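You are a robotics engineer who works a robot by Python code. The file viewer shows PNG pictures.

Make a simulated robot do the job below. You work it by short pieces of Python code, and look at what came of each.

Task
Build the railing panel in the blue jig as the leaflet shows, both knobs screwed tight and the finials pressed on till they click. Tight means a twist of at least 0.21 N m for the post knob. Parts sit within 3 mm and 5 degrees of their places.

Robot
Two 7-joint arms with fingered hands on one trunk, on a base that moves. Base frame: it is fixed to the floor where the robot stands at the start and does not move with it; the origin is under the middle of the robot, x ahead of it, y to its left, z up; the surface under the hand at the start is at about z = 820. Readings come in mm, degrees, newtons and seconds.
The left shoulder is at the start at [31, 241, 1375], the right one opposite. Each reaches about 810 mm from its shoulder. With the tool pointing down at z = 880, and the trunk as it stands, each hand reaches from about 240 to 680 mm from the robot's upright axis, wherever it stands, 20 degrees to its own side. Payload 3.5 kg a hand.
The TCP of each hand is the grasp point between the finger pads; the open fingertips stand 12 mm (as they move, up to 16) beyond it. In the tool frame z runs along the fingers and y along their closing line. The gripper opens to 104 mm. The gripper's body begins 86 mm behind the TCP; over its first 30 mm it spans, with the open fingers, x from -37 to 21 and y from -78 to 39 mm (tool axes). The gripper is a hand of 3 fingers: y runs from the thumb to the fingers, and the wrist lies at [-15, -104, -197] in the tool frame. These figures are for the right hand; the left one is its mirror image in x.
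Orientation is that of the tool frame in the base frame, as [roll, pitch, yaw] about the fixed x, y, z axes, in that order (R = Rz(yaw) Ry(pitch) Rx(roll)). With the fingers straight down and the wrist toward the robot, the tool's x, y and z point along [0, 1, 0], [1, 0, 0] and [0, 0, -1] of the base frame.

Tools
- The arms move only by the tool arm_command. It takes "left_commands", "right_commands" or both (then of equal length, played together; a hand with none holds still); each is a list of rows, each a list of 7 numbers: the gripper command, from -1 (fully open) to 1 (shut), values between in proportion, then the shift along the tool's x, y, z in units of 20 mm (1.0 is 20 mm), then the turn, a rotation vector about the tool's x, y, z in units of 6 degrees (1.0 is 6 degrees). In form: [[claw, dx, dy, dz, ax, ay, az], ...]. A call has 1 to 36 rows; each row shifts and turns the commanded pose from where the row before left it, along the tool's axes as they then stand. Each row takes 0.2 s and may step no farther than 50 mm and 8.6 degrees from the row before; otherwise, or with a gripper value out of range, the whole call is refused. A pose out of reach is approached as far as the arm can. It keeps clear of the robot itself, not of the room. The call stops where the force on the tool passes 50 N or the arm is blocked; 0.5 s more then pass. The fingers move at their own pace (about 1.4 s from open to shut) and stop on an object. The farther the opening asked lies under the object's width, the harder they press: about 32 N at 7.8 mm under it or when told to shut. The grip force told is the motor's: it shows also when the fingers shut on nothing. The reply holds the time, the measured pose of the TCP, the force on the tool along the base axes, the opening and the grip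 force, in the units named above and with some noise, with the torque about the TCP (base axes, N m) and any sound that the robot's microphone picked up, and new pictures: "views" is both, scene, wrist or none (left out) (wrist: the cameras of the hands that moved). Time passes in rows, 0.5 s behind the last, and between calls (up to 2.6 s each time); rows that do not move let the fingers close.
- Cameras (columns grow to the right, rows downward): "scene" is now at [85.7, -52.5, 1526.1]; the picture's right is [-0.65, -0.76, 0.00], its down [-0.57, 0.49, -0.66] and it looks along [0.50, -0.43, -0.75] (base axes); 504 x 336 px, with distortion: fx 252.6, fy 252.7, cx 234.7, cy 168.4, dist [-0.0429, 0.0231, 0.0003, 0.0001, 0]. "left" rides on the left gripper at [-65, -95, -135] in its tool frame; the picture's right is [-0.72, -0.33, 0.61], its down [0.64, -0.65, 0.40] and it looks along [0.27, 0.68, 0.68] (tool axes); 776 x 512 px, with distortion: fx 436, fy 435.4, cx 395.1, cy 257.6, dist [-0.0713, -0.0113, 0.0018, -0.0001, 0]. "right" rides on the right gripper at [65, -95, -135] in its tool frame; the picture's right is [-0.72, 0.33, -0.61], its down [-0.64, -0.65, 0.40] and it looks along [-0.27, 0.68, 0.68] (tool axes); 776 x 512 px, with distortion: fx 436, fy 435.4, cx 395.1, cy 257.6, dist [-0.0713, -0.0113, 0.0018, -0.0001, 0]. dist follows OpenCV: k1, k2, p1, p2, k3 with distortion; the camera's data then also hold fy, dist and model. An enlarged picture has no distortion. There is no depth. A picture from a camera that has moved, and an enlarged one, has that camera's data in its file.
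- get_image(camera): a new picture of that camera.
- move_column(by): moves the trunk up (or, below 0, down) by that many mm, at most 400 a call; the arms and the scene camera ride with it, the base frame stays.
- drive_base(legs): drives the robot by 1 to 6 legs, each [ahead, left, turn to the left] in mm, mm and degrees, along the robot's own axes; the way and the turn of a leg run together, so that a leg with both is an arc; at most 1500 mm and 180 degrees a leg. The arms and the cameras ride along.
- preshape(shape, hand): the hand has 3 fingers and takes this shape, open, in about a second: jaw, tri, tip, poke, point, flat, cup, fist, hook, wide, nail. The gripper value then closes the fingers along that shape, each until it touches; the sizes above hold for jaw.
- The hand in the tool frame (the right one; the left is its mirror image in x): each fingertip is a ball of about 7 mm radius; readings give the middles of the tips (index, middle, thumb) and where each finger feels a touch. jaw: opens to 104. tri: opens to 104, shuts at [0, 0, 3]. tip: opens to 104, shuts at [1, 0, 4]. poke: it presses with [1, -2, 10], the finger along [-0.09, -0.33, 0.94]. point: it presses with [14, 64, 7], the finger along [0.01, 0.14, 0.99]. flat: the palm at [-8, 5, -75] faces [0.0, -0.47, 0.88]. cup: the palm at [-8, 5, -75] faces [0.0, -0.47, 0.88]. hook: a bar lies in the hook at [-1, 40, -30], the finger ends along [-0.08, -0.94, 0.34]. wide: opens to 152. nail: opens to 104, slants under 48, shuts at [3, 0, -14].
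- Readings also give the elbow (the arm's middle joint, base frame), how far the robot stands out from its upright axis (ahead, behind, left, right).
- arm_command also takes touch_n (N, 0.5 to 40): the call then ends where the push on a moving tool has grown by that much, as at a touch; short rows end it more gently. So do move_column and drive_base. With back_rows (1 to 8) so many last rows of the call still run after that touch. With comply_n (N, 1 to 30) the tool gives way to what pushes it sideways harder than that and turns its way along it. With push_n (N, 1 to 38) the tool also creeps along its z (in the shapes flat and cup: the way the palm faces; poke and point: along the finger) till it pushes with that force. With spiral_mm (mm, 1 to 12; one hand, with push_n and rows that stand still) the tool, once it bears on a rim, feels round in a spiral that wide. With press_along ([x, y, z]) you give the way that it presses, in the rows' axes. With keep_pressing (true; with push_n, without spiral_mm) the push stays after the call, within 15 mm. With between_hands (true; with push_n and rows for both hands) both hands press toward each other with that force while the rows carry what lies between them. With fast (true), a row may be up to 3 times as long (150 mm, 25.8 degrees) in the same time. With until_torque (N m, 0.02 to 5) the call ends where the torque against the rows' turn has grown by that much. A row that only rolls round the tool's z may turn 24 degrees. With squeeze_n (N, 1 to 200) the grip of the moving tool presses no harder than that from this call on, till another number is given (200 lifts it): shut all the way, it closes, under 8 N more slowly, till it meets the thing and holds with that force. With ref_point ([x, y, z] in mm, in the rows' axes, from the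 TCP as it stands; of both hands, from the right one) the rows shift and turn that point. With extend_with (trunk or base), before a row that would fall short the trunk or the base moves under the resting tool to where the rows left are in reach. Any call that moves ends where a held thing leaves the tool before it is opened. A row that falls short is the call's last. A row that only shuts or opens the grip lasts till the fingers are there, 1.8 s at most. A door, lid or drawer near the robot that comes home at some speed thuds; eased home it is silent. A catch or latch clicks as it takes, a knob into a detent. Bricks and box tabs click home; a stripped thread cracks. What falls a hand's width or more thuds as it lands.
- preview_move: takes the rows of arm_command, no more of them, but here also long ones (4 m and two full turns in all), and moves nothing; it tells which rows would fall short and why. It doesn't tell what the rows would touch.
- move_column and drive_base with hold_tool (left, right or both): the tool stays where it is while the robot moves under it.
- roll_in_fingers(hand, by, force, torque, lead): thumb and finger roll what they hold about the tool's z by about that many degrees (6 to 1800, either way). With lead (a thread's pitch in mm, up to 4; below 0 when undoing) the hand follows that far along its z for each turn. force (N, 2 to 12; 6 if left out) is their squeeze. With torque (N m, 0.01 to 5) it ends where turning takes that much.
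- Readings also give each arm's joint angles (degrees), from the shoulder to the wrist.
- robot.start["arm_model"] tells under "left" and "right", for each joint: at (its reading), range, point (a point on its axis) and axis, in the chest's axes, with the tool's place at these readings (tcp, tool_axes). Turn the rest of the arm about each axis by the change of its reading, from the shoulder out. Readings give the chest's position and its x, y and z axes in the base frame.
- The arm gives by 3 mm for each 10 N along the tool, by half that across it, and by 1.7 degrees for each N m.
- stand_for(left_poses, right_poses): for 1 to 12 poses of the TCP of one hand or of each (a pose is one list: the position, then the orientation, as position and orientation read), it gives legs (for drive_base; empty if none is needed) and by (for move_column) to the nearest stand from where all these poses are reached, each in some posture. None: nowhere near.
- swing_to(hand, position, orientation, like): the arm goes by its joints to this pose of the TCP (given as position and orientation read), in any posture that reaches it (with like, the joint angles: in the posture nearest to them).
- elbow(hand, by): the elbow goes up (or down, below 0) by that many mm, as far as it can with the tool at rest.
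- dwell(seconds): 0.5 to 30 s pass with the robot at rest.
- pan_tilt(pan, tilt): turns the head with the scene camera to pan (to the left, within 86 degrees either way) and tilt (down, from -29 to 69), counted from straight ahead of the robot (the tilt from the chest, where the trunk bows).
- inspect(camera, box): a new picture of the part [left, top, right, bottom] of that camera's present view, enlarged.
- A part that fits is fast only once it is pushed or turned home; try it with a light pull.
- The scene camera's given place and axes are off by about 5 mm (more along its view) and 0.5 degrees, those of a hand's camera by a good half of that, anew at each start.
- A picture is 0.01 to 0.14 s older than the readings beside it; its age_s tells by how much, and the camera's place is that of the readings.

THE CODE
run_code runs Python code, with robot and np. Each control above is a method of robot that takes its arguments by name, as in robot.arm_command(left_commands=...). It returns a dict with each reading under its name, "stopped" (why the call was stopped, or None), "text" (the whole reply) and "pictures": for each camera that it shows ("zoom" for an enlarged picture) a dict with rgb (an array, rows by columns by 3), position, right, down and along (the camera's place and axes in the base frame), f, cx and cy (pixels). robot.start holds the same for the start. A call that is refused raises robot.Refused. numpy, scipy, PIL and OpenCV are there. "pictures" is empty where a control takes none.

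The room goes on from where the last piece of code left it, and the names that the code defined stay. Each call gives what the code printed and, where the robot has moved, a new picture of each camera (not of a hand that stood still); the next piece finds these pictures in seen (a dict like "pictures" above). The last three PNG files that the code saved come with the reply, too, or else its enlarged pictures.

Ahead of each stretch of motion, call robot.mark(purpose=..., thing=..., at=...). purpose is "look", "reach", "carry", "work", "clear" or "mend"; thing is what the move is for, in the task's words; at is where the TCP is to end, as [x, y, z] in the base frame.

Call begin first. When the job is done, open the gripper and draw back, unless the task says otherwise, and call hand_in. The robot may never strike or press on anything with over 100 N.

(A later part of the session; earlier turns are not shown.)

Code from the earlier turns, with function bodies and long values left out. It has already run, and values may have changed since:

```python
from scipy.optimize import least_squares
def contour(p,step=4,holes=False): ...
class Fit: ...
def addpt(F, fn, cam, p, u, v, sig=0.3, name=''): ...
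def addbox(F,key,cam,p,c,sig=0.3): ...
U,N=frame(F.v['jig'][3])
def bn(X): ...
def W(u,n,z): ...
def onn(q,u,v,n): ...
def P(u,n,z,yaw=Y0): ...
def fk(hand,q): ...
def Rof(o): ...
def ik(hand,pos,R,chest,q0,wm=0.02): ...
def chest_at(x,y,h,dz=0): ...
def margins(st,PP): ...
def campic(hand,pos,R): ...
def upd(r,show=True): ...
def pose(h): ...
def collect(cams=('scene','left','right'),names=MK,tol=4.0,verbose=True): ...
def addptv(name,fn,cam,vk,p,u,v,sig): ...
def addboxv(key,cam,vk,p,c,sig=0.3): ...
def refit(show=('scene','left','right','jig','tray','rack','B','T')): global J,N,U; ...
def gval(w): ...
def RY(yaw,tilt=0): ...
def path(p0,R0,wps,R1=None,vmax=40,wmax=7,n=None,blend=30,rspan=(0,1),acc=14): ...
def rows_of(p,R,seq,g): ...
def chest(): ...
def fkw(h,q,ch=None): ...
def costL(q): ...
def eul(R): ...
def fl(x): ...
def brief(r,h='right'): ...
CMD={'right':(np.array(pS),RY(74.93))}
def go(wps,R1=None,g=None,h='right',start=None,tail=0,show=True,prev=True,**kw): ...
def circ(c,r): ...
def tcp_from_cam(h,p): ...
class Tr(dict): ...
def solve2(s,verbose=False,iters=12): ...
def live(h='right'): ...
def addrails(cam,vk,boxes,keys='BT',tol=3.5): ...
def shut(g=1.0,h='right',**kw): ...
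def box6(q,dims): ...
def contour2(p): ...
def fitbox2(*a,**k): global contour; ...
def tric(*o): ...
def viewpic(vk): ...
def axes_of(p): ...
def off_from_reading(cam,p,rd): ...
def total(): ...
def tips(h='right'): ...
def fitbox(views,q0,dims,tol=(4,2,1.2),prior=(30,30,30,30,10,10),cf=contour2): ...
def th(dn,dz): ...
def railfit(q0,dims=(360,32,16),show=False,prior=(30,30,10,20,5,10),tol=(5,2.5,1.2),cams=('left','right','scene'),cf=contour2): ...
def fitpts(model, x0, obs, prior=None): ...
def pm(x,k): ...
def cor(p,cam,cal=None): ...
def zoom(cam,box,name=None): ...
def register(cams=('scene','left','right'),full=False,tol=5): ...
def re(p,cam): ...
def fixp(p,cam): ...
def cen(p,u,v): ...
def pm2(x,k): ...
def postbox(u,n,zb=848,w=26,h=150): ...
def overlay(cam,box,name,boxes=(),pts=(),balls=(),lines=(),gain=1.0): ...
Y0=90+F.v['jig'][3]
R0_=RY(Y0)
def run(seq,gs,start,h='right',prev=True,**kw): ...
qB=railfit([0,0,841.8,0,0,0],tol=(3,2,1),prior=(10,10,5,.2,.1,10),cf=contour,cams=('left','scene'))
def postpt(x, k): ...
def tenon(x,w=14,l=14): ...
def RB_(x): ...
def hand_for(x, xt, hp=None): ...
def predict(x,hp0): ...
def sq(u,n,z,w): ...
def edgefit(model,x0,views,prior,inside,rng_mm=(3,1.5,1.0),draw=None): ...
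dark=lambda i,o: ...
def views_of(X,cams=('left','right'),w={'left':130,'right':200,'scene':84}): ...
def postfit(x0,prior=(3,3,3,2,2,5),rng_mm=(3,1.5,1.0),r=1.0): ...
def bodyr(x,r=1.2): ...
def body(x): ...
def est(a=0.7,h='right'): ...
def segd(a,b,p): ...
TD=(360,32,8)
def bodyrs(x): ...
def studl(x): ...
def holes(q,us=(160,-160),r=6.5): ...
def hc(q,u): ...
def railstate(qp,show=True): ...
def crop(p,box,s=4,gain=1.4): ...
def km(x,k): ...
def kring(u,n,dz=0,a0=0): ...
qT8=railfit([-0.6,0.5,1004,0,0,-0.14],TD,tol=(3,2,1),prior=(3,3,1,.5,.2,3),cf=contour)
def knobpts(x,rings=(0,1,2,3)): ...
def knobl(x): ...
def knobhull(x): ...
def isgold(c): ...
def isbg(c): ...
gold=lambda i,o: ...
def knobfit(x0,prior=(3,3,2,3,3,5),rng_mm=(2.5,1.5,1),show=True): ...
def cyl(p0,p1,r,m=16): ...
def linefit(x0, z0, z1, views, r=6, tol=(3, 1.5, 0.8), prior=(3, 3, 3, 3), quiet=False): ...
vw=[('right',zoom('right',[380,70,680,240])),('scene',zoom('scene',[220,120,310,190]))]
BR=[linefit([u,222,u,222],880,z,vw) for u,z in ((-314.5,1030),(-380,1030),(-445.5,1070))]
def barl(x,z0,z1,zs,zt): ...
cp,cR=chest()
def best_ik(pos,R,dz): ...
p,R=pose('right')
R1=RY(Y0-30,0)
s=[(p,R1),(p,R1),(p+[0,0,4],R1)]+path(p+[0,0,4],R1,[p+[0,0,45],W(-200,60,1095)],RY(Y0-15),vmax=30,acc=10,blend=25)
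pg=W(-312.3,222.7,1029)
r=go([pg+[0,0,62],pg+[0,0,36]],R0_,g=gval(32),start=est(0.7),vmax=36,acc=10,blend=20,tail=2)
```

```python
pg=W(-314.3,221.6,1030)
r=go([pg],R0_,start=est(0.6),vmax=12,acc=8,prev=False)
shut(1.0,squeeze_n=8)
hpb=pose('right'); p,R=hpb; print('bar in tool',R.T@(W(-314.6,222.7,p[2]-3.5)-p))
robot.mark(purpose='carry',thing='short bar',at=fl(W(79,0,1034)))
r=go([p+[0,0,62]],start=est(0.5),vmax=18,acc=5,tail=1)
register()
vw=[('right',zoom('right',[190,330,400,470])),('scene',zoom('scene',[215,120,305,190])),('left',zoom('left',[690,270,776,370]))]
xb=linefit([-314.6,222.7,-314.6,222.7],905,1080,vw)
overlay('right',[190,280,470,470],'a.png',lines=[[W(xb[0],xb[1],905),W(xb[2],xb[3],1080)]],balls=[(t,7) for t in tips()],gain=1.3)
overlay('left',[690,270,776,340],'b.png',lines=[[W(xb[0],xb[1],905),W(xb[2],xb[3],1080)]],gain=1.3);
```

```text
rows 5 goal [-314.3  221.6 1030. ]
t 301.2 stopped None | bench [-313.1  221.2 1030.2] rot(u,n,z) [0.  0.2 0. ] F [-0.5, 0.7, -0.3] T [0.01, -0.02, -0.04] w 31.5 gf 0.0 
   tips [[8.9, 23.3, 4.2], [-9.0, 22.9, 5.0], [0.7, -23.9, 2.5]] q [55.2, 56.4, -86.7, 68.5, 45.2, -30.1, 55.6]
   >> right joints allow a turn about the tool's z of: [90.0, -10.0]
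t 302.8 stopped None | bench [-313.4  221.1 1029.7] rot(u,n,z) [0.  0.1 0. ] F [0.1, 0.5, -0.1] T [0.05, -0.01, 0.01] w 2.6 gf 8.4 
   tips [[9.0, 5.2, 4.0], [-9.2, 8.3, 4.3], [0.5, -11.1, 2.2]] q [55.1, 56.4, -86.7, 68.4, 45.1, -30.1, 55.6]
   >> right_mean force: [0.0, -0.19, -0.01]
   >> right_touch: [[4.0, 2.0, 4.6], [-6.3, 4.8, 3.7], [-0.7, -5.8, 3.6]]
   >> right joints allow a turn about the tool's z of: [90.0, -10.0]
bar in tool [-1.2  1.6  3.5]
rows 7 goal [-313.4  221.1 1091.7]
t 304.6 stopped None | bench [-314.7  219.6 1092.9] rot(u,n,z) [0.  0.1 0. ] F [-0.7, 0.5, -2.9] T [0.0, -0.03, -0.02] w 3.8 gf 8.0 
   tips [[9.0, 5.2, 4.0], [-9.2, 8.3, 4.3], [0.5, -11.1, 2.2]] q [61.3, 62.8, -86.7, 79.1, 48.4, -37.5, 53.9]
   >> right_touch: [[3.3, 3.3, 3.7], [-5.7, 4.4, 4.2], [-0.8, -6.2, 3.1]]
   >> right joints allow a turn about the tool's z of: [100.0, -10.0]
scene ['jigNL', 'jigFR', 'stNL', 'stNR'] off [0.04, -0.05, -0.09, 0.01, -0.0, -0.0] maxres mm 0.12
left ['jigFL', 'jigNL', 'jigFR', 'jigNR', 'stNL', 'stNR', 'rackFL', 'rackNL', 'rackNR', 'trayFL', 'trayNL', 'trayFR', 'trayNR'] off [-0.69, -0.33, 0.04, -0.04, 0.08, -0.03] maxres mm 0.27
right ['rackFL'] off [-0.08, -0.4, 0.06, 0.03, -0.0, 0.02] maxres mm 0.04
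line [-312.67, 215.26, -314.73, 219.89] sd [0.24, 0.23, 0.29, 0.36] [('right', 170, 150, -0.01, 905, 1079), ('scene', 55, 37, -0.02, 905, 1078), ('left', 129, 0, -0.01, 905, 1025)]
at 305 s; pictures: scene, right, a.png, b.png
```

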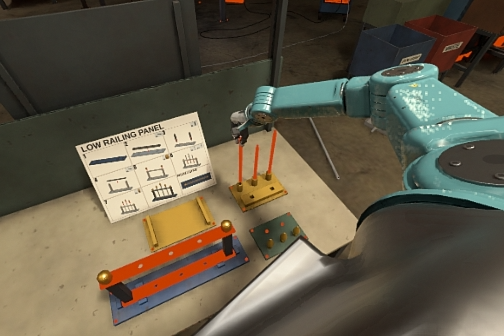

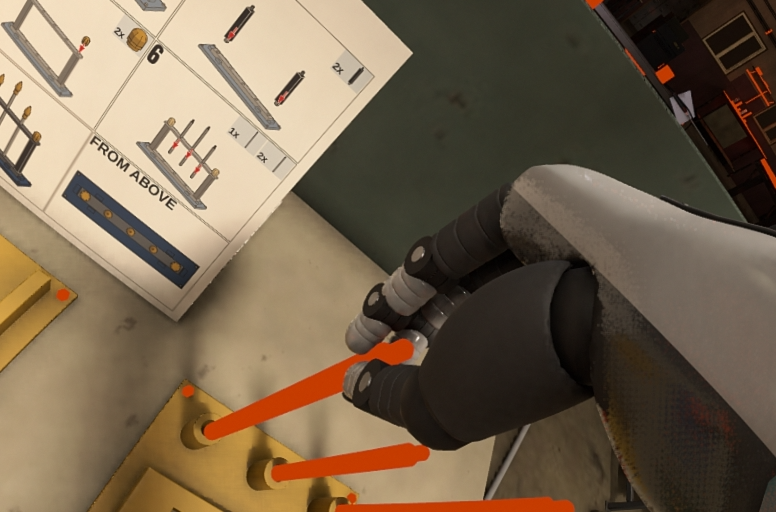

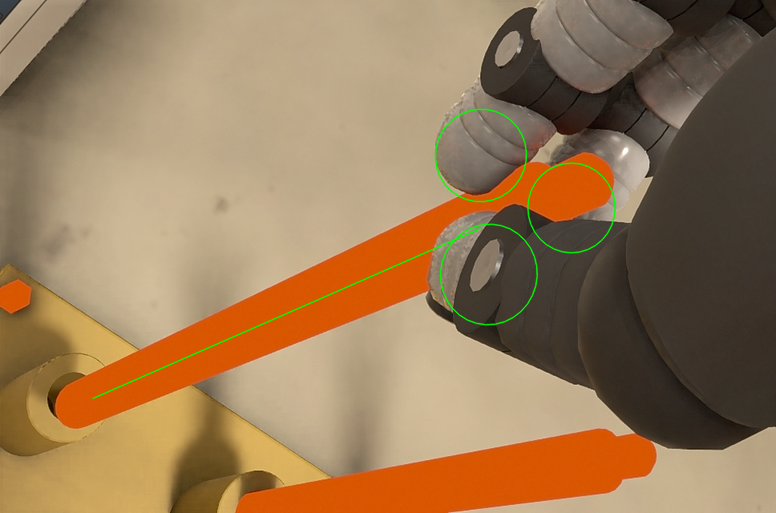

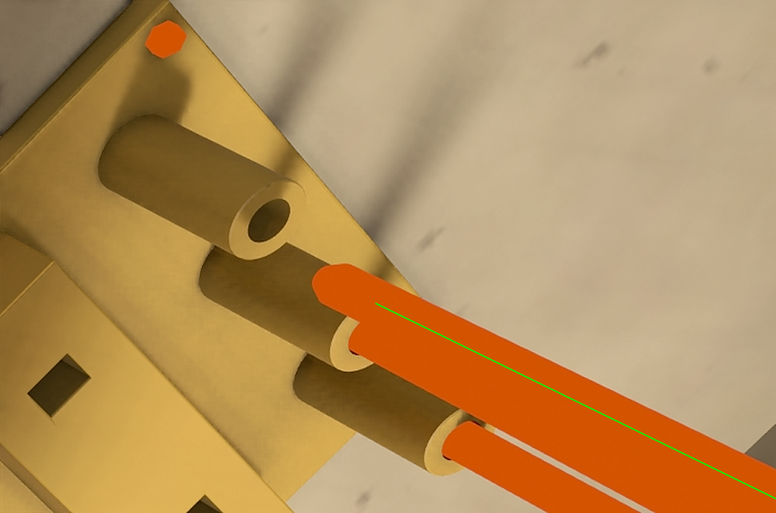

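```python
qT9=railfit(qT8,TD,tol=(3,2,1),prior=(3,3,1,.5,.2,3),cf=contour,cams=('left','scene'))
qB9=railfit(qB,tol=(3,2,1),prior=(3,3,.3,.2,.1,3),cf=contour,cams=('left','scene'))
for u in (80,0,-80): print(u,hc(qT9,u),hc(qB9,u))
def at(x,z0,z1,z): return W(*(np.array(x[:2])+(np.array(x[2:])-x[:2])*(z-z0)/(z1-z0)),z)
overlay('left',[715,290,776,330],'a.png',lines=[circ(at(xb,905,1080,892),3.5),circ(at(xb,905,1080,895),6)],gain=1.3)
overlay('scene',[90,215,250,322],'b.png',[box6(qT9,TD),box6(qB9,(360,32,16))],lines=holes(qT9,(80,0,-80)),gain=1.3);
```

```text
box [-0.81, 0.17, 1004.23, 0.14, -0.01, -0.42] [(146, 214, 0.11), (72, 420, 0.15), (122, 154, 0.16), (116, 243, 0.14)]
centre in tool [ 313.8 -219.4   89.2]
box [-0.68, 0.31, 841.81, 0.01, 0.02, -0.08] [(77, 351, 0.12), (127, 258, 0.15), (115, 307, 0.18), (105, 247, 0.21)]
centre in tool [ 313.6 -219.3  251.6]
80 [  79.2    0.7 1000.2] [ 79.3   0.4 837.8]
0 [  -0.8    0.2 1000.2] [ -0.7   0.3 837.8]
-80 [ -80.8   -0.4 1000.2] [-80.7   0.2 837.8]
at 305 s; pictures: a.png, b.png
```

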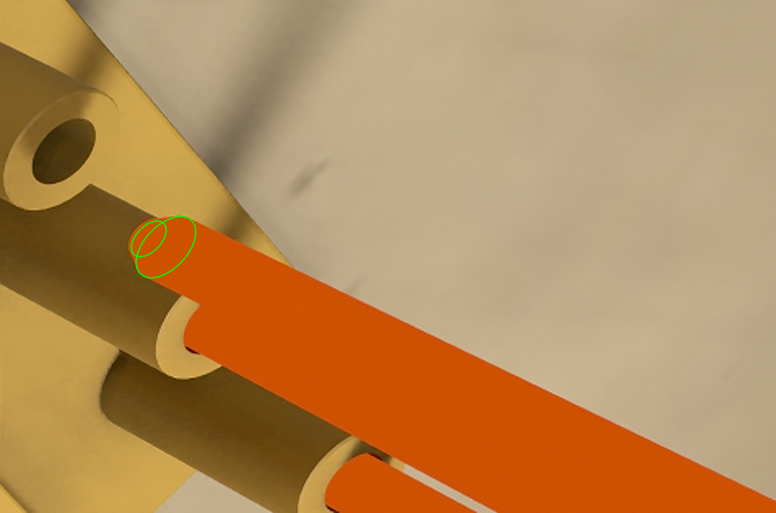

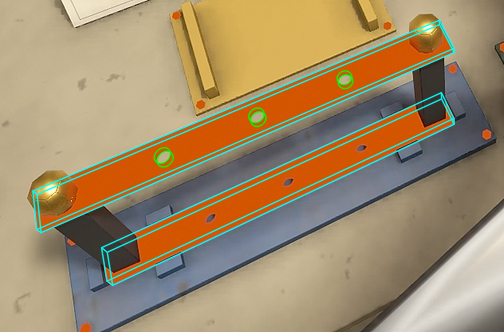

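```python
def line2pose(x,z0,z1,ztip):
    t=bn(at(x,z0,z1,ztip)); return np.r_[t,np.degrees(np.arctan2(x[3]-x[1],z1-z0)),-np.degrees(np.arctan2(x[2]-x[0],z1-z0)),0]
def pose2line(x,z0,z1):
    a=RB_(x)[:,2]; o=W(*x[:3]); return np.r_[bn(o+a*(z0-o[2])/a[2])[:2],bn(o+a*(z1-o[2])/a[2])[:2]]
def barfit(xp,cams=('left','right','scene'),Lg=190,zmin=None,tol=(5,2.5,1.2,0.8),show=True,skip=None):
    z0=xp[2]+5 if zmin is None else zmin; z1=xp[2]+Lg; x0=pose2line(xp,z0,z1)
    vw=views_of([at(x0,z0,z1,z0+(z1-z0)*f) for f in (0.2,0.75)],cams=cams,w={'left':150,'right':200,'scene':100})
    x=linefit(x0,z0,z1,vw,tol=tol,prior=(5,5,2,2)); xo=line2pose(x,z0,z1,xp[2]); p,R=pose('right')
    print('bar',np.round(xo,2).tolist(),'at 1004',bn(at(x,z0,z1,1004))[:2],'at 850',bn(at(x,z0,z1,850))[:2],'grip in tool',R.T@(at(x,z0,z1,p[2]-3.5)-p))
    if show:
        ln=[[at(x,z0,z1,xp[2]),at(x,z0,z1,z1)],circ(at(x,z0,z1,xp[2]+3),6),circ(at(x,z0,z1,xp[2]),3.7)]
        overlay('right',[150,280,470,500],'a.png',lines=ln,gain=1.3); overlay('left',[480,250,776,512],'b.png',lines=ln,gain=1.3)
    return xo
xb0=line2pose(xb,905,1080,891.7); hp0=pose('right'); print(xb0)
pt,Rt=hand_for(xb0,[79.2,0.7,1017,0,0,0]); p,R=hp0
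r=go([W(-230,190,1170),W(40,70,1230),pt+[0,0,10],pt],Rt,start=est(0.6),vmax=34,acc=5,blend=[60,40,8],tail=3)
xp2=predict(xb0,hp0); print(xp2); register()
xb1=barfit(xp2)
```

```text
[-312.5  214.9  891.7    1.5    0.7    0. ]
rows 25 goal [  79.3    0.1 1218.3]
t 309.7 stopped None | bench [  81.     2.1 1215.7] rot(u,n,z) [-1.6 -0.8 -0.1] F [-1.0, -1.2, -1.8] T [-0.01, 0.01, 0.02] w 4.6 gf 8.1 
   tips [[9.0, 5.2, 4.0], [-9.2, 8.3, 4.3], [0.5, -10.7, 2.2]] q [77.7, 13.6, -92.4, 112.2, 40.7, -105.0, 108.9]
   >> right_mean force: [0.06, 0.36, -2.27]
   >> right_touch: [[4.8, 1.9, 3.8], [-4.9, 5.3, 4.3], [-1.5, -6.1, 3.1]]
   >> right joints allow a turn about the tool's z of: [70.0, -250.0]
[  80.1    3.  1014.4   -0.1   -0.2   -0.1]
scene ['jigNL', 'jigFR', 'stNL', 'stNR'] off [0.02, -0.06, -0.06, 0.0, -0.0, 0.0] maxres mm 0.09
left ['jigFL', 'jigNL', 'jigFR', 'jigNR', 'stNL', 'stNR', 'rackFL', 'rackNL', 'rackNR', 'trayFL', 'trayNL', 'trayFR', 'trayNR'] off [-0.73, -0.33, -0.01, -0.05, 0.08, -0.03] maxres mm 0.3
right ['jigFL', 'stNL', 'stNR', 'rackNL'] off [0.36, 0.05, -0.49, -0.03, 0.03, -0.02] maxres mm 0.14
line [78.83, -3.76, 81.28, 0.34] sd [0.16, 0.17, 0.12, 0.1] [('left', 8, 80, 0.14, 1059, 1142), ('left', 87, 169, -0.0, 1064, 1203), ('right', 137, 109, -0.02, 1021, 1188), ('right', 168, 129, -0.02, 1023, 1204), ('scene', 46, 55, 0.09, 1042, 1202), ('scene', 46, 56, 0.09, 1042, 1204)]
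bar [78.76, -3.87, 1014.44, 1.27, -0.76, 0.0] at 1004 [78.6 -4.1] at 850 [76.6 -7.5] grip in tool [ 0.4 -1.7  3.4]
at 310 s; pictures: scene, right, a.png, b.png
```

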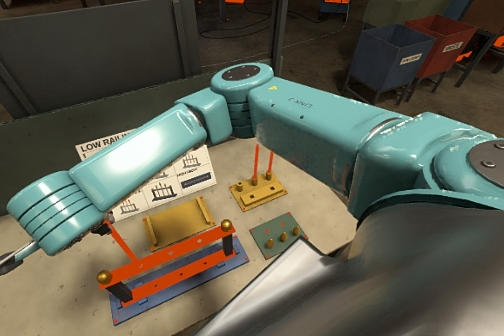

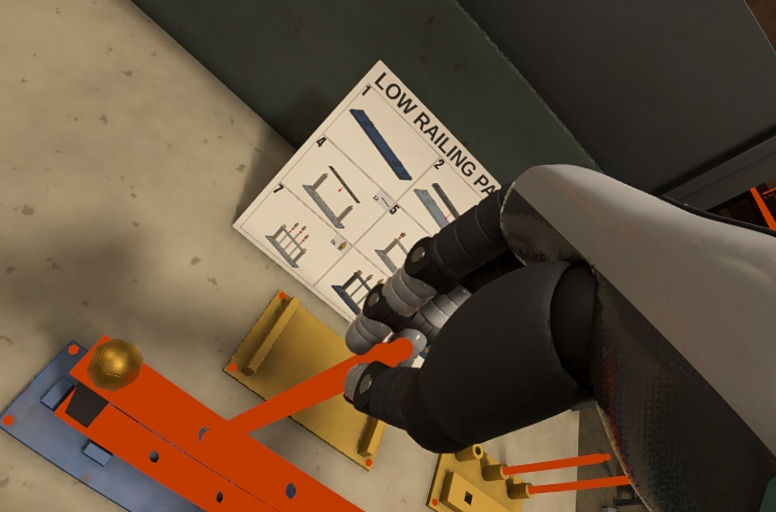

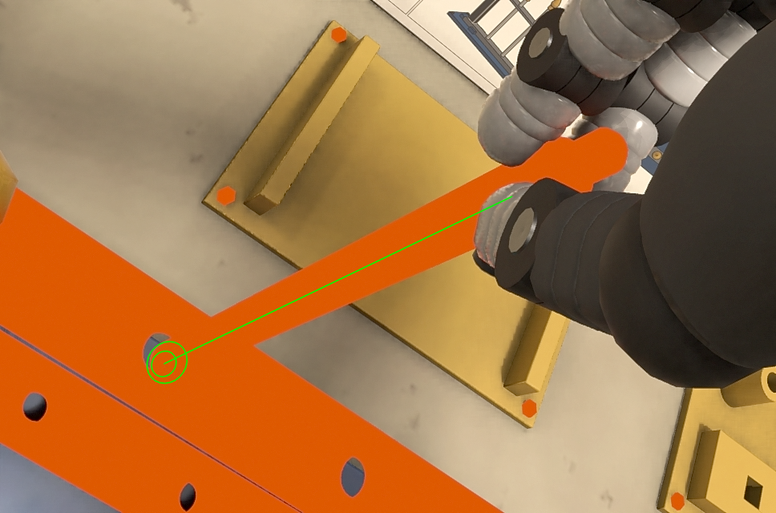

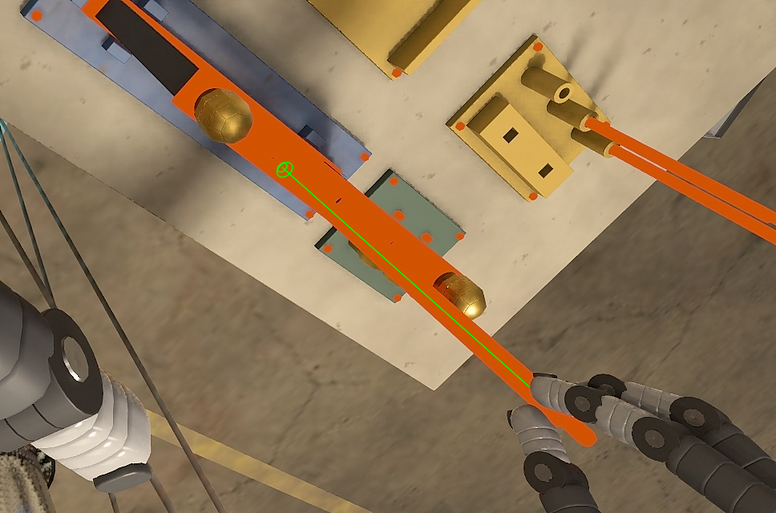

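```python
hp0=pose('right'); p,R=hp0; d=U*0.3+N*4.2
robot.mark(purpose='work',thing='short bar',at=fl(W(79,1.5,1034)))
seq=[(p+d*f-[0,0,z],R) for f,z in ((.3,0),(.7,0.5),(1,1.5),(1,3),(1,5),(1,7.5),(1,10),(1,13),(1,17),(1,21))]
r=run(seq,1.0,hp0,prev=False,touch_n=2.5)
xp2=predict(xb1,hp0); print(xp2); register(cams=('left','right'))
xb2=barfit(xp2,zmin=1030)
```

```text
rows 10 goal [  81.3    6.3 1194.7]
t 312.2 stopped None | bench [  79.4    6.9 1195.2] rot(u,n,z) [-1.6 -0.7 -0.1] F [-0.7, 0.4, -1.7] T [0.02, -0.02, 0.01] w 4.8 gf 8.0 
   tips [[9.0, 5.2, 4.0], [-9.2, 8.3, 4.3], [0.5, -10.7, 2.2]] q [75.7, 13.8, -94.0, 110.6, 38.0, -102.7, 108.8]
   >> right_touch: [[4.8, 1.7, 4.2], [-5.2, 4.2, 3.5], [-1.4, -6.5, 2.7]]
   >> right joints allow a turn about the tool's z of: [80.0, -250.0]
[ 77.5   0.9 993.9   1.3  -0.7  -0. ]
left ['jigFL', 'jigNL', 'jigFR', 'jigNR', 'stNL', 'stNR', 'rackFL', 'rackNL', 'rackNR', 'trayFL', 'trayNL', 'trayFR', 'trayNR'] off [-0.61, -0.32, 0.0, -0.04, 0.08, -0.03] maxres mm 0.27
right ['jigFL', 'stNL', 'stNR', 'rackNL'] off [-0.2, -0.08, -1.42, 0.01, -0.05, -0.06] maxres mm 0.09
line [79.2, 1.57, 80.63, 4.43] sd [0.14, 0.21, 0.1, 0.11] [('left', 23, 30, 0.16, 1117, 1152), ('left', 60, 88, 0.0, 1117, 1183), ('right', 141, 119, -0.02, 1044, 1176), ('right', 160, 125, -0.02, 1043, 1183), ('scene', 41, 50, -0.07, 1032, 1182), ('scene', 41, 51, -0.07, 1032, 1182)]
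bar [78.87, 0.9, 993.93, 1.07, -0.53, 0.0] at 1004 [79.   1.1] at 850 [77.5 -1.8] grip in tool [ 1.4 -2.4  3.4]
at 312 s; pictures: scene, right, a.png, b.png
```

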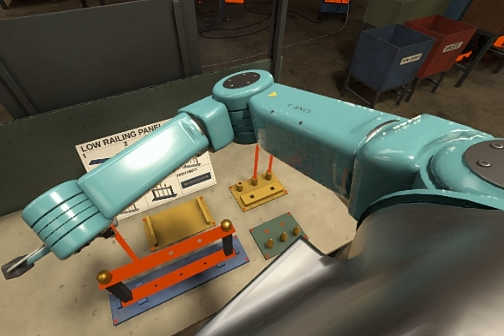

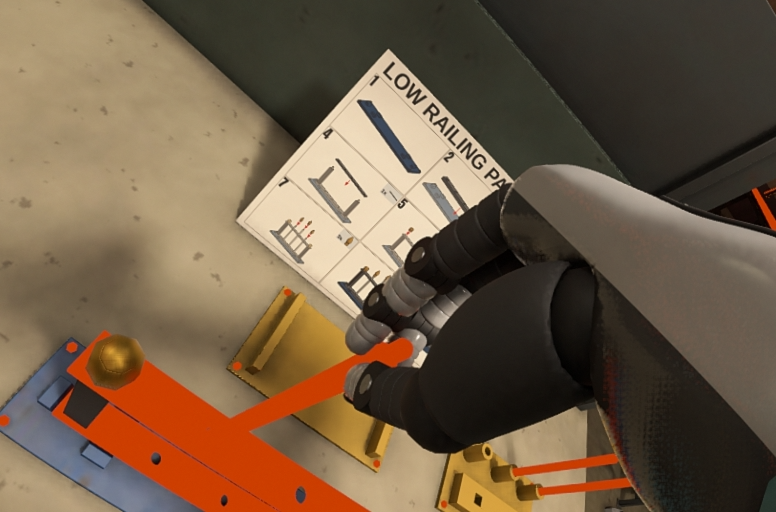

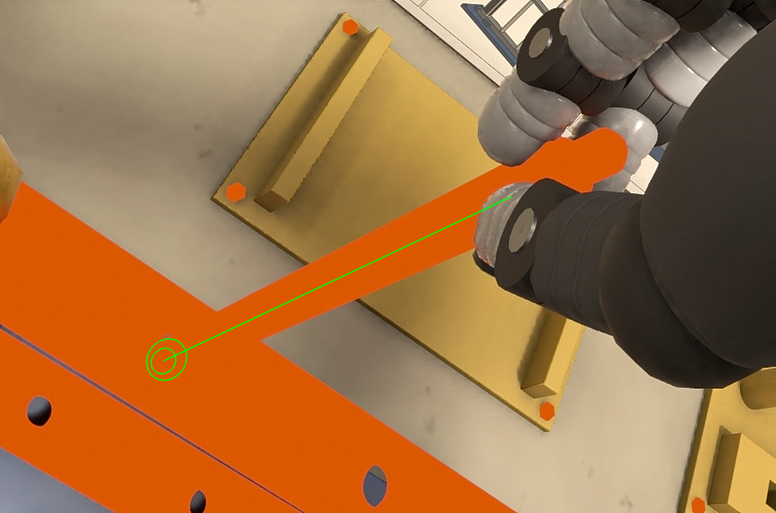

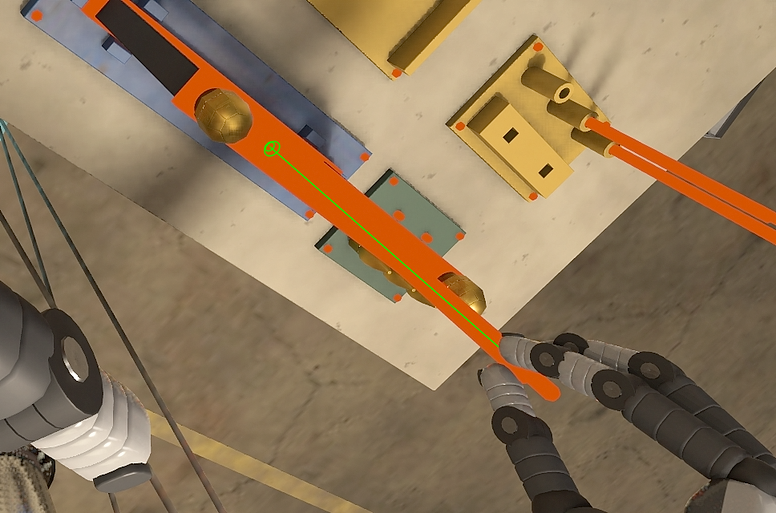

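```python
hp0=pose('right'); pa,Ra=hand_for(xb2,[79.2,0.6,965,0,0,0]); pb,Rb=hand_for(xb2,[79.3,0.5,858,0,0,0])
seq=path(*hp0,[pa,pb],Rb,vmax=18,acc=6,blend=10,rspan=(0,0.2)); seq+=[seq[-1]]*2
r=run(seq,1.0,hp0)
xp2=predict(xb2,hp0); print(xp2); register()
xb3=barfit(xp2,cams=('right','scene','left'))
overlay('scene',[105,235,205,310],'c.png',lines=[[W(*xb3[:3]),W(*xb3[:3])+RB_(xb3)[:,2]*200],circ(W(79.3,.4,849.8),6.5)],gain=1.3);
```

```text
rows 13 goal [  77.9    2.7 1059.3]
t 314.9 stopped None | bench [  79.8    1.3 1060.6] rot(u,n,z) [-2.7 -0.  -0.2] F [-0.2, -0.5, -1.3] T [0.03, 0.02, 0.03] w 4.8 gf 7.7 
   tips [[9.0, 5.2, 4.0], [-9.4, 7.3, 3.0], [0.5, -10.7, 2.2]] q [63.3, 11.2, -105.7, 97.0, 22.6, -89.5, 114.3]
   >> right_mean force: [-0.22, -0.02, -2.24]
   >> right_touch: [[4.4, 2.0, 3.7], [-4.9, 5.0, 3.7], [-0.8, -6.2, 3.3]]
   >> right joints allow a turn about the tool's z of: [110.0, -100.0]
[ 81.7  -0.8 859.3  -0.    0.2  -0.1]
scene ['jigNL', 'jigFR', 'stNR'] off [0.04, -0.07, -0.08, 0.0, 0.0, -0.01] maxres mm 0.08
left ['jigFL', 'jigNL', 'jigFR', 'stNL', 'stNR', 'rackFL', 'rackNL', 'rackNR', 'trayNR'] off [-0.62, -0.36, -0.07, -0.05, 0.07, -0.04] maxres mm 0.29
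right ['jigFL', 'rackNL'] off [0.09, 0.17, 0.32, 0.02, -0.0, -0.04] maxres mm 0.05
line [78.15, 1.23, 80.86, -0.78] sd [0.36, 0.54, 0.59, 0.89] [('right', 52, 55, -0.03, 887, 972), ('right', 82, 64, -0.02, 887, 1046), ('scene', 11, 13, -0.08, 880, 958), ('scene', 10, 12, -0.0, 880, 957), ('left', 7, 4, -0.01, 881, 973), ('left', 9, 4, -0.05, 881, 1043)]
bar [78.07, 1.29, 859.26, -0.62, -0.84, 0.0] at 1004 [80.2 -0.3] at 850 [77.9  1.4] grip in tool [ 1.2 -2.3  3.4]
at 315 s; pictures: scene, right, a.png, b.png, c.png
```

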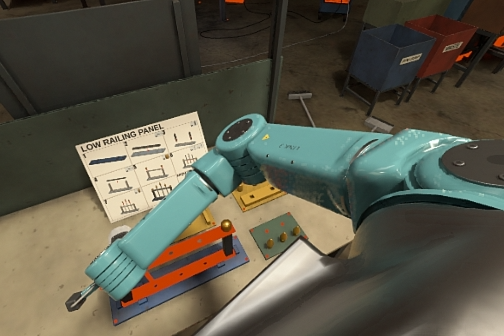

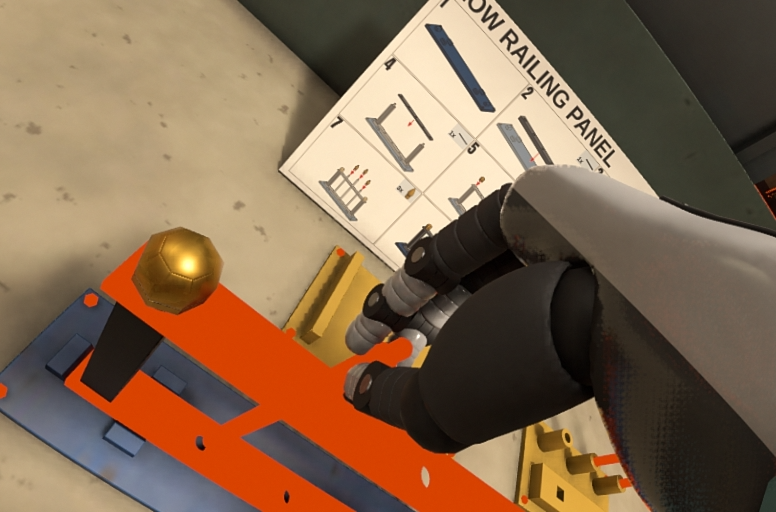

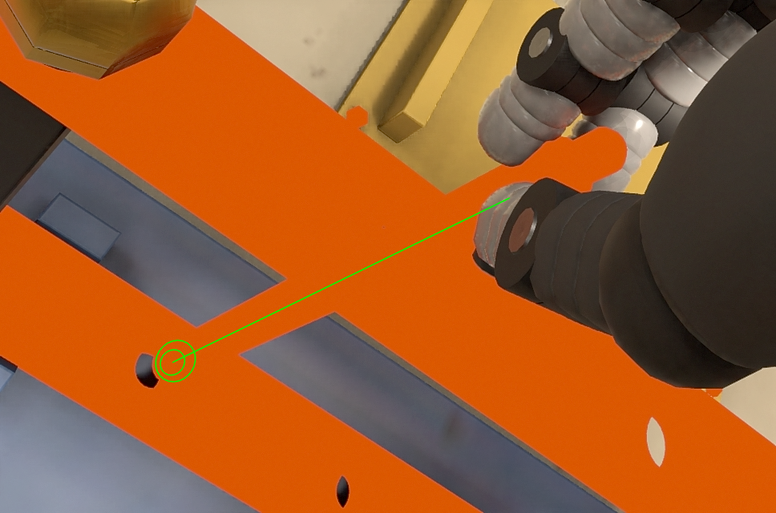

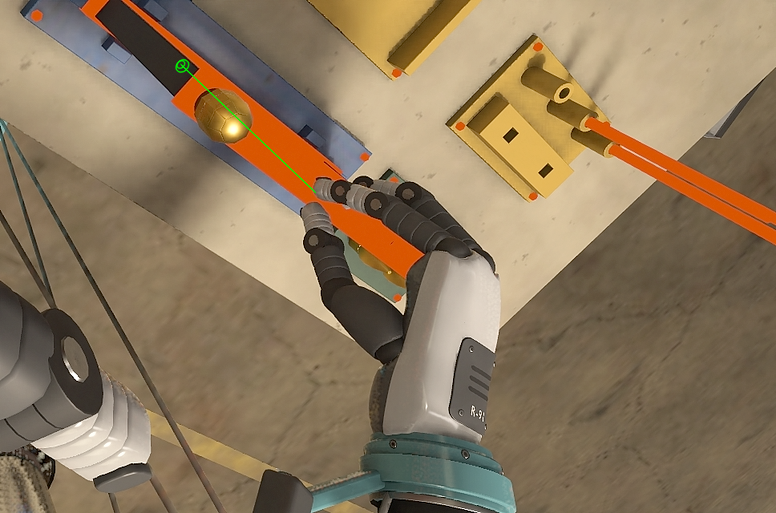

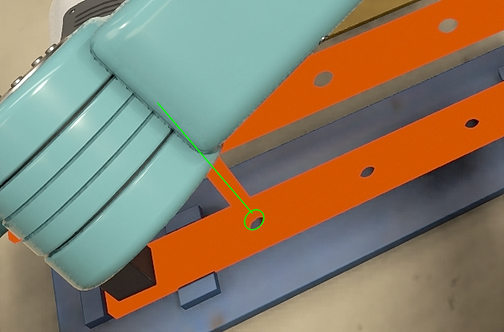

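```python
hp0=pose('right'); p,R=hp0; d=-U*0.6+N*0.6
seq=[(p+d*f-[0,0,z],R) for f,z in ((.6,2),(1,5),(1,8),(1,11),(1,15),(1,19),(1,23),(1,26),(1,28.5),(1,30))]
r=run(seq,1.0,hp0,prev=False,touch_n=4.5)
xp2=predict(xb3,hp0); print(xp2); register(cams=('right',))
overlay('right',[150,280,470,500],'a.png',lines=[circ(W(79.3,.4,849.8),6.5)],gain=1.3);
```

```text
rows 10 goal [  79.2    1.9 1030.6]
t 317.5 stopped stopped in row 10 (right hand): the force on the tool changed by as much as was asked; the commanded pose now lies on the row's line, as far along as the tool got | bench [  79.4    1.5 1034.9] rot(u,n,z) [-2.7  0.1 -0.2] F [1.2, -0.7, -1.9] T [-0.02, 0.03, 0.03] w 3.4 gf 8.7 
   tips [[9.0, 5.2, 4.0], [-9.4, 7.3, 3.0], [0.8, -11.0, 2.8]] q [61.3, 10.0, -107.7, 92.6, 20.9, -86.1, 115.4]
   >> right_touch: [[4.9, 1.7, 3.5], [-4.7, 3.7, 3.8], [-0.2, -6.4, 2.7]]
   >> right joints allow a turn about the tool's z of: [90.0, -100.0]
   >> stopped in row 10 (right hand): the force on the tool changed by as much as was asked; the commanded pose now lies on the row's line, as far along as the tool got
[ 78.1   1.5 833.6  -0.6  -0.7  -0. ]
right ['jigFL'] off [0.07, -0.12, 0.06, 0.01, 0.01, 0.01] maxres mm 0.01
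at 318 s; pictures: scene, right, a.png
```

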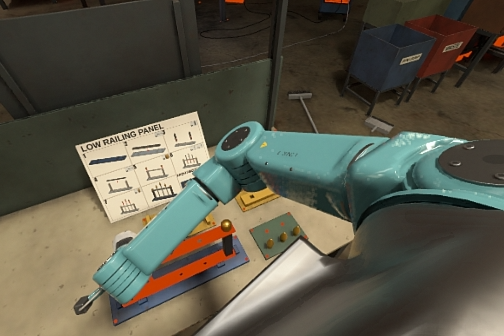

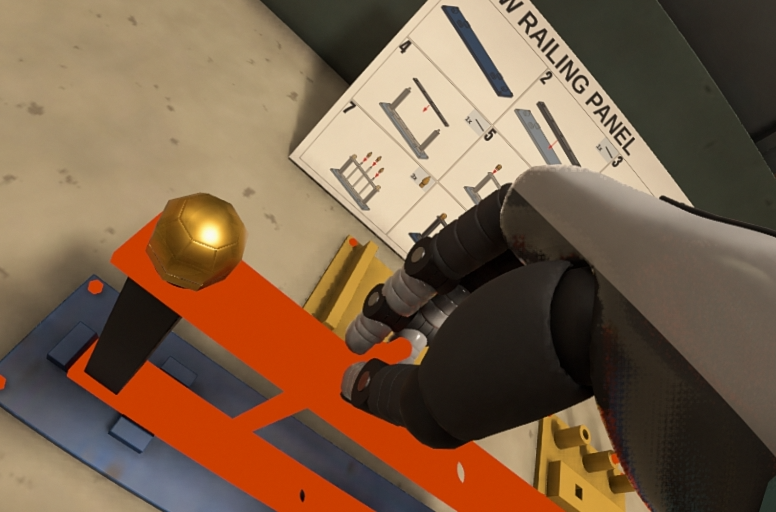

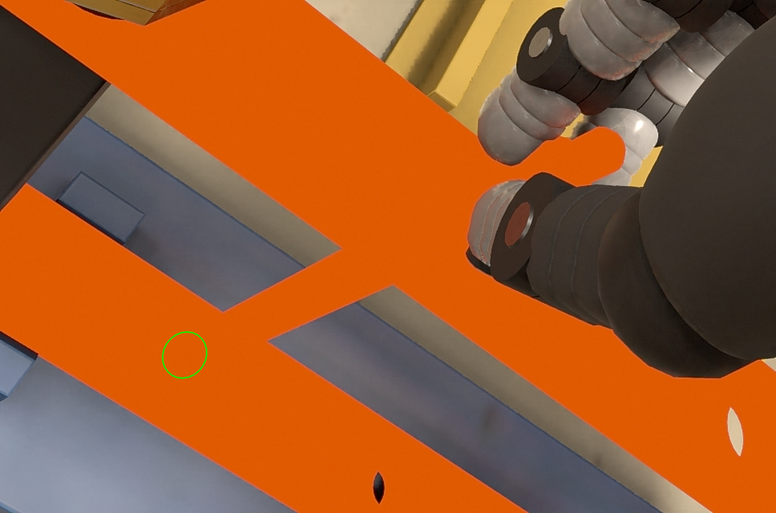

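```python
def release_up(thing,w=32,up=45):
    p,R=pose('right'); robot.mark(purpose='clear',thing=thing,at=fl(p+[0,0,up]))
    r=run([(p,R),(p+[0,0,1],R),(p+[0,0,5],R)],gval(w),(p,R),prev=False); return CMD['right']
def fetch_bar(u,n,zs,thing,below=8,ztravel=1090):
    p,R=CMD['right']; pg=W(u+0.3,n-0.6,zs-below+3.5)
    robot.mark(purpose='reach',thing=thing,at=fl(pg))
    r=go([np.r_[p[:2],ztravel],np.r_[pg[:2],max(ztravel,zs+52)],pg],R0_,g=gval(32),start=(p,R),vmax=42,acc=9,blend=[22,22],tail=1)
    e=pg-pose('right')[0]
    if np.hypot(*e[:2])>2.2: run([(pose('right')[0]+e*0.7,R0_)],gval(28),pose('right'),prev=False)
    shut(1.0,squeeze_n=8)
    p,R=pose('right'); print('bar in tool',R.T@(W(u,n,p[2]-3.5)-p)); return p,R
release_up('short bar')
hpb=fetch_bar(-380.5,222.5,1034.7,'short bar')
p,R=hpb; off=p[2]-828.7
robot.mark(purpose='carry',thing='short bar',at=fl(W(-80.8,1,1035)))
r=go([p+[0,0,62]],start=est(0.5),vmax=18,acc=5,tail=1)
register(cams=('right','scene')); p,R=pose('right')
xb0=barfit(np.r_[bn(p)[:2],p[2]-off,0,0,0],cams=('right','scene'),tol=(9,4,2,1))
```

```text
rows 3 goal [  79.4    1.5 1039.9]
t 319.7 stopped None | bench [  78.9    1.7 1038.9] rot(u,n,z) [-2.7 -0.  -0.2] F [0.7, 0.6, -0.3] T [0.0, 0.02, -0.02] w 31.7 gf 0.2 
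   tips [[8.9, 22.9, 3.9], [-9.4, 22.9, 3.9], [0.5, -24.1, 1.9]] q [61.6, 10.4, -107.4, 93.6, 21.0, -86.7, 115.2]
   >> right joints allow a turn about the tool's z of: [100.0, -100.0]
rows 20 goal [-380.2  221.9 1030.2]
t 323.9 stopped None | bench [-380.6  223.4 1032.4] rot(u,n,z) [-0.4 -0.2  0.2] F [0.1, 0.8, 0.0] T [0.01, 0.01, -0.01] w 31.7 gf 0.0 
   tips [[8.9, 22.9, 3.9], [-9.4, 22.9, 3.9], [0.5, -24.1, 1.9]] q [70.5, 57.7, -116.6, 60.5, 63.3, -13.9, 51.3]
   >> right joints allow a turn about the tool's z of: [80.0, 0.0]
t 325.8 stopped None | bench [-380.6  223.2 1032.1] rot(u,n,z) [-0.  -0.   0.3] F [-0.1, 1.1, 0.5] T [0.01, -0.03, 0.01] w 4.8 gf 5.7 
   tips [[9.3, 7.1, 3.4], [-8.3, 9.6, 4.7], [-0.5, -10.1, 2.5]] q [71.1, 57.4, -117.8, 60.0, 66.5, -13.6, 48.9]
   >> right_mean force: [-0.14, -0.08, 0.21]
   >> right_touch: [[4.0, 3.7, 3.9], [-5.5, 7.0, 3.3], [-1.4, -4.1, 2.5]]
   >> right joints allow a turn about the tool's z of: [80.0, 0.0]
bar in tool [ 0.1 -0.7  3.5]
rows 7 goal [-380.6  223.2 1094.1]
t 327.3 stopped None | bench [-380.2  223.5 1093.8] rot(u,n,z) [-0.  -0.   0.3] F [-0.3, 0.4, -2.0] T [0.03, 0.03, 0.01] w 3.8 gf 8.2 
   tips [[8.0, 6.7, 3.8], [-9.1, 10.3, 2.9], [-0.5, -8.9, 3.0]] q [82.2, 64.9, -119.1, 72.2, 65.8, -22.3, 47.2]
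   >> right_touch: [[4.3, 5.4, 4.0], [-6.1, 6.1, 3.9], [-1.7, -3.6, 2.8]]
   >> right joints allow a turn about the tool's z of: [100.0, 0.0]
right ['rackFL'] off [-0.07, -0.11, -0.03, 0.01, -0.01, 0.01] maxres mm 0.01
scene ['jigNL', 'jigFR', 'stNL', 'stNR'] off [0.02, -0.02, 0.04, 0.0, -0.0, 0.0] maxres mm 0.12
line [-382.66, 219.55, -380.8, 224.71] sd [0.79, 1.17, 0.65, 0.98] [('right', 149, 143, -0.01, 895, 1063), ('right', 183, 163, -0.01, 895, 1080), ('scene', 61, 57, -0.25, 895, 1079), ('scene', 60, 56, -0.25, 896, 1077)]
bar [-382.71, 219.41, 890.4, 1.6, -0.58, 0.0] at 1004 [-381.6  222.6] at 850 [-383.1  218.3] grip in tool [-0.5  1.5  3.5]
at 327 s; pictures: scene, right, a.png, b.png
```

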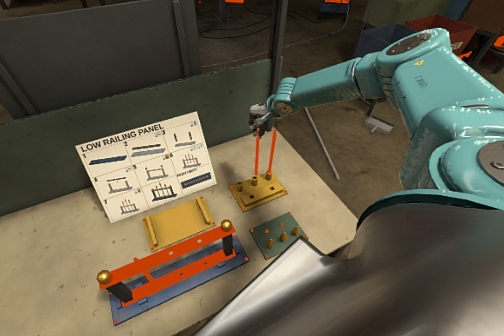

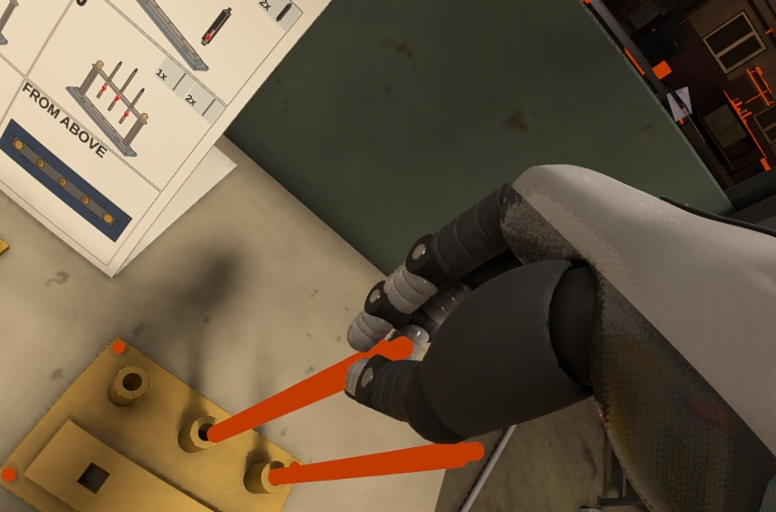

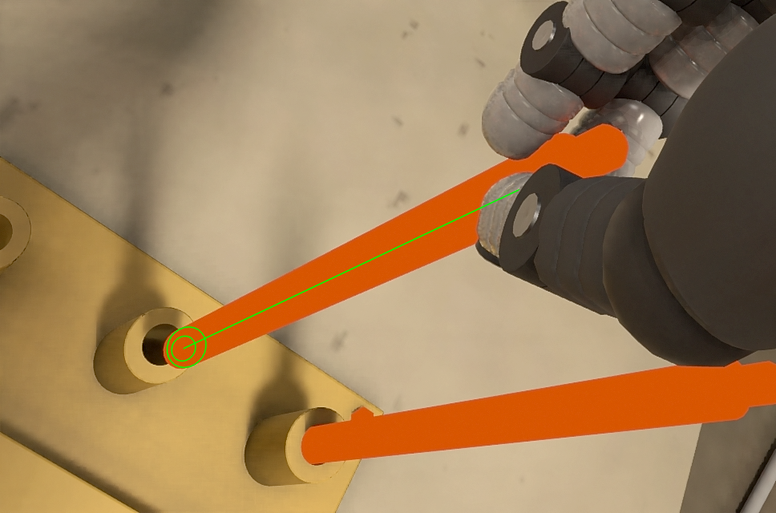

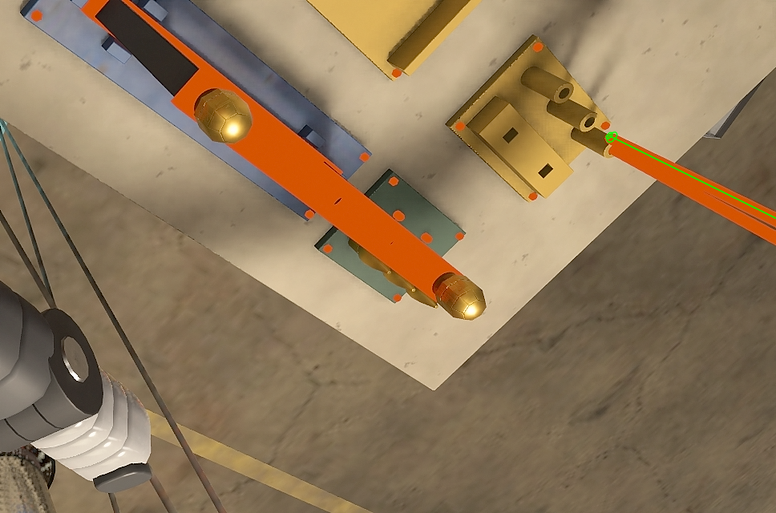

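```python
hp0=pose('right'); pt,Rt=hand_for(xb0,[-80.8,-0.4,1017.5,0,0,0])
r=go([W(-290,200,1175),W(-100,85,1232),pt+[0,0,10],pt],Rt,start=est(0.6),vmax=32,acc=5,blend=[60,40,8],tail=3)
xp2=predict(xb0,hp0); print(xp2); register()
xb1=barfit(xp2,tol=(8,4,2,1))
```

```text
rows 24 goal [ -80.4   -2.  1220.9]
t 332.2 stopped None | bench [ -77.7   -1.  1220.5] rot(u,n,z) [-1.4  0.3 -0.1] F [-0.3, -0.1, -1.8] T [0.0, 0.02, 0.02] w 3.7 gf 8.1 
   tips [[8.2, 6.4, 4.2], [-9.1, 10.3, 2.9], [-0.5, -8.9, 3.0]] q [92.0, 44.5, -109.2, 139.6, 41.1, -92.7, 114.5]
   >> right_mean force: [-0.06, 0.07, -2.1]
   >> right_touch: [[4.0, 4.2, 3.3], [-5.5, 5.8, 3.7], [-2.0, -4.1, 2.9]]
   >> right joints allow a turn about the tool's z of: [60.0, -70.0]
[ -79.1   -0.1 1017.1    0.2   -0.3   -0.4]
scene ['jigNL', 'jigFR', 'stNL', 'stNR', 'rackNR'] off [0.07, -0.07, -0.13, 0.0, 0.0, -0.01] maxres mm 0.16
left ['jigFL', 'jigNL', 'jigFR', 'jigNR', 'stNL', 'stNR', 'rackFL', 'rackNL', 'rackFR', 'rackNR', 'trayFL', 'trayNL', 'trayFR', 'trayNR'] off [-0.67, -0.46, 0.03, -0.05, 0.08, -0.03] maxres mm 0.26
right ['stNL', 'rackNL'] off [-0.06, 0.31, 0.34, -0.02, -0.0, -0.01] maxres mm 0.07
line [-79.6, -0.56, -78.19, -0.06] sd [0.17, 0.12, 0.12, 0.09] [('left', 118, 103, 0.01, 1048, 1153), ('left', 161, 170, 0.01, 1053, 1206), ('right', 134, 112, -0.03, 1049, 1190), ('right', 166, 133, -0.03, 1049, 1206), ('scene', 47, 55, 0.6, 1038, 1190), ('scene', 50, 54, 0.5, 1038, 1189)]
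bar [-79.64, -0.57, 1017.05, 0.15, -0.44, 0.0] at 1004 [-79.7  -0.6] at 850 [-80.9  -1. ] grip in tool [-0.4  0.8  3.5]
at 332 s; pictures: scene, right, a.png, b.png
```

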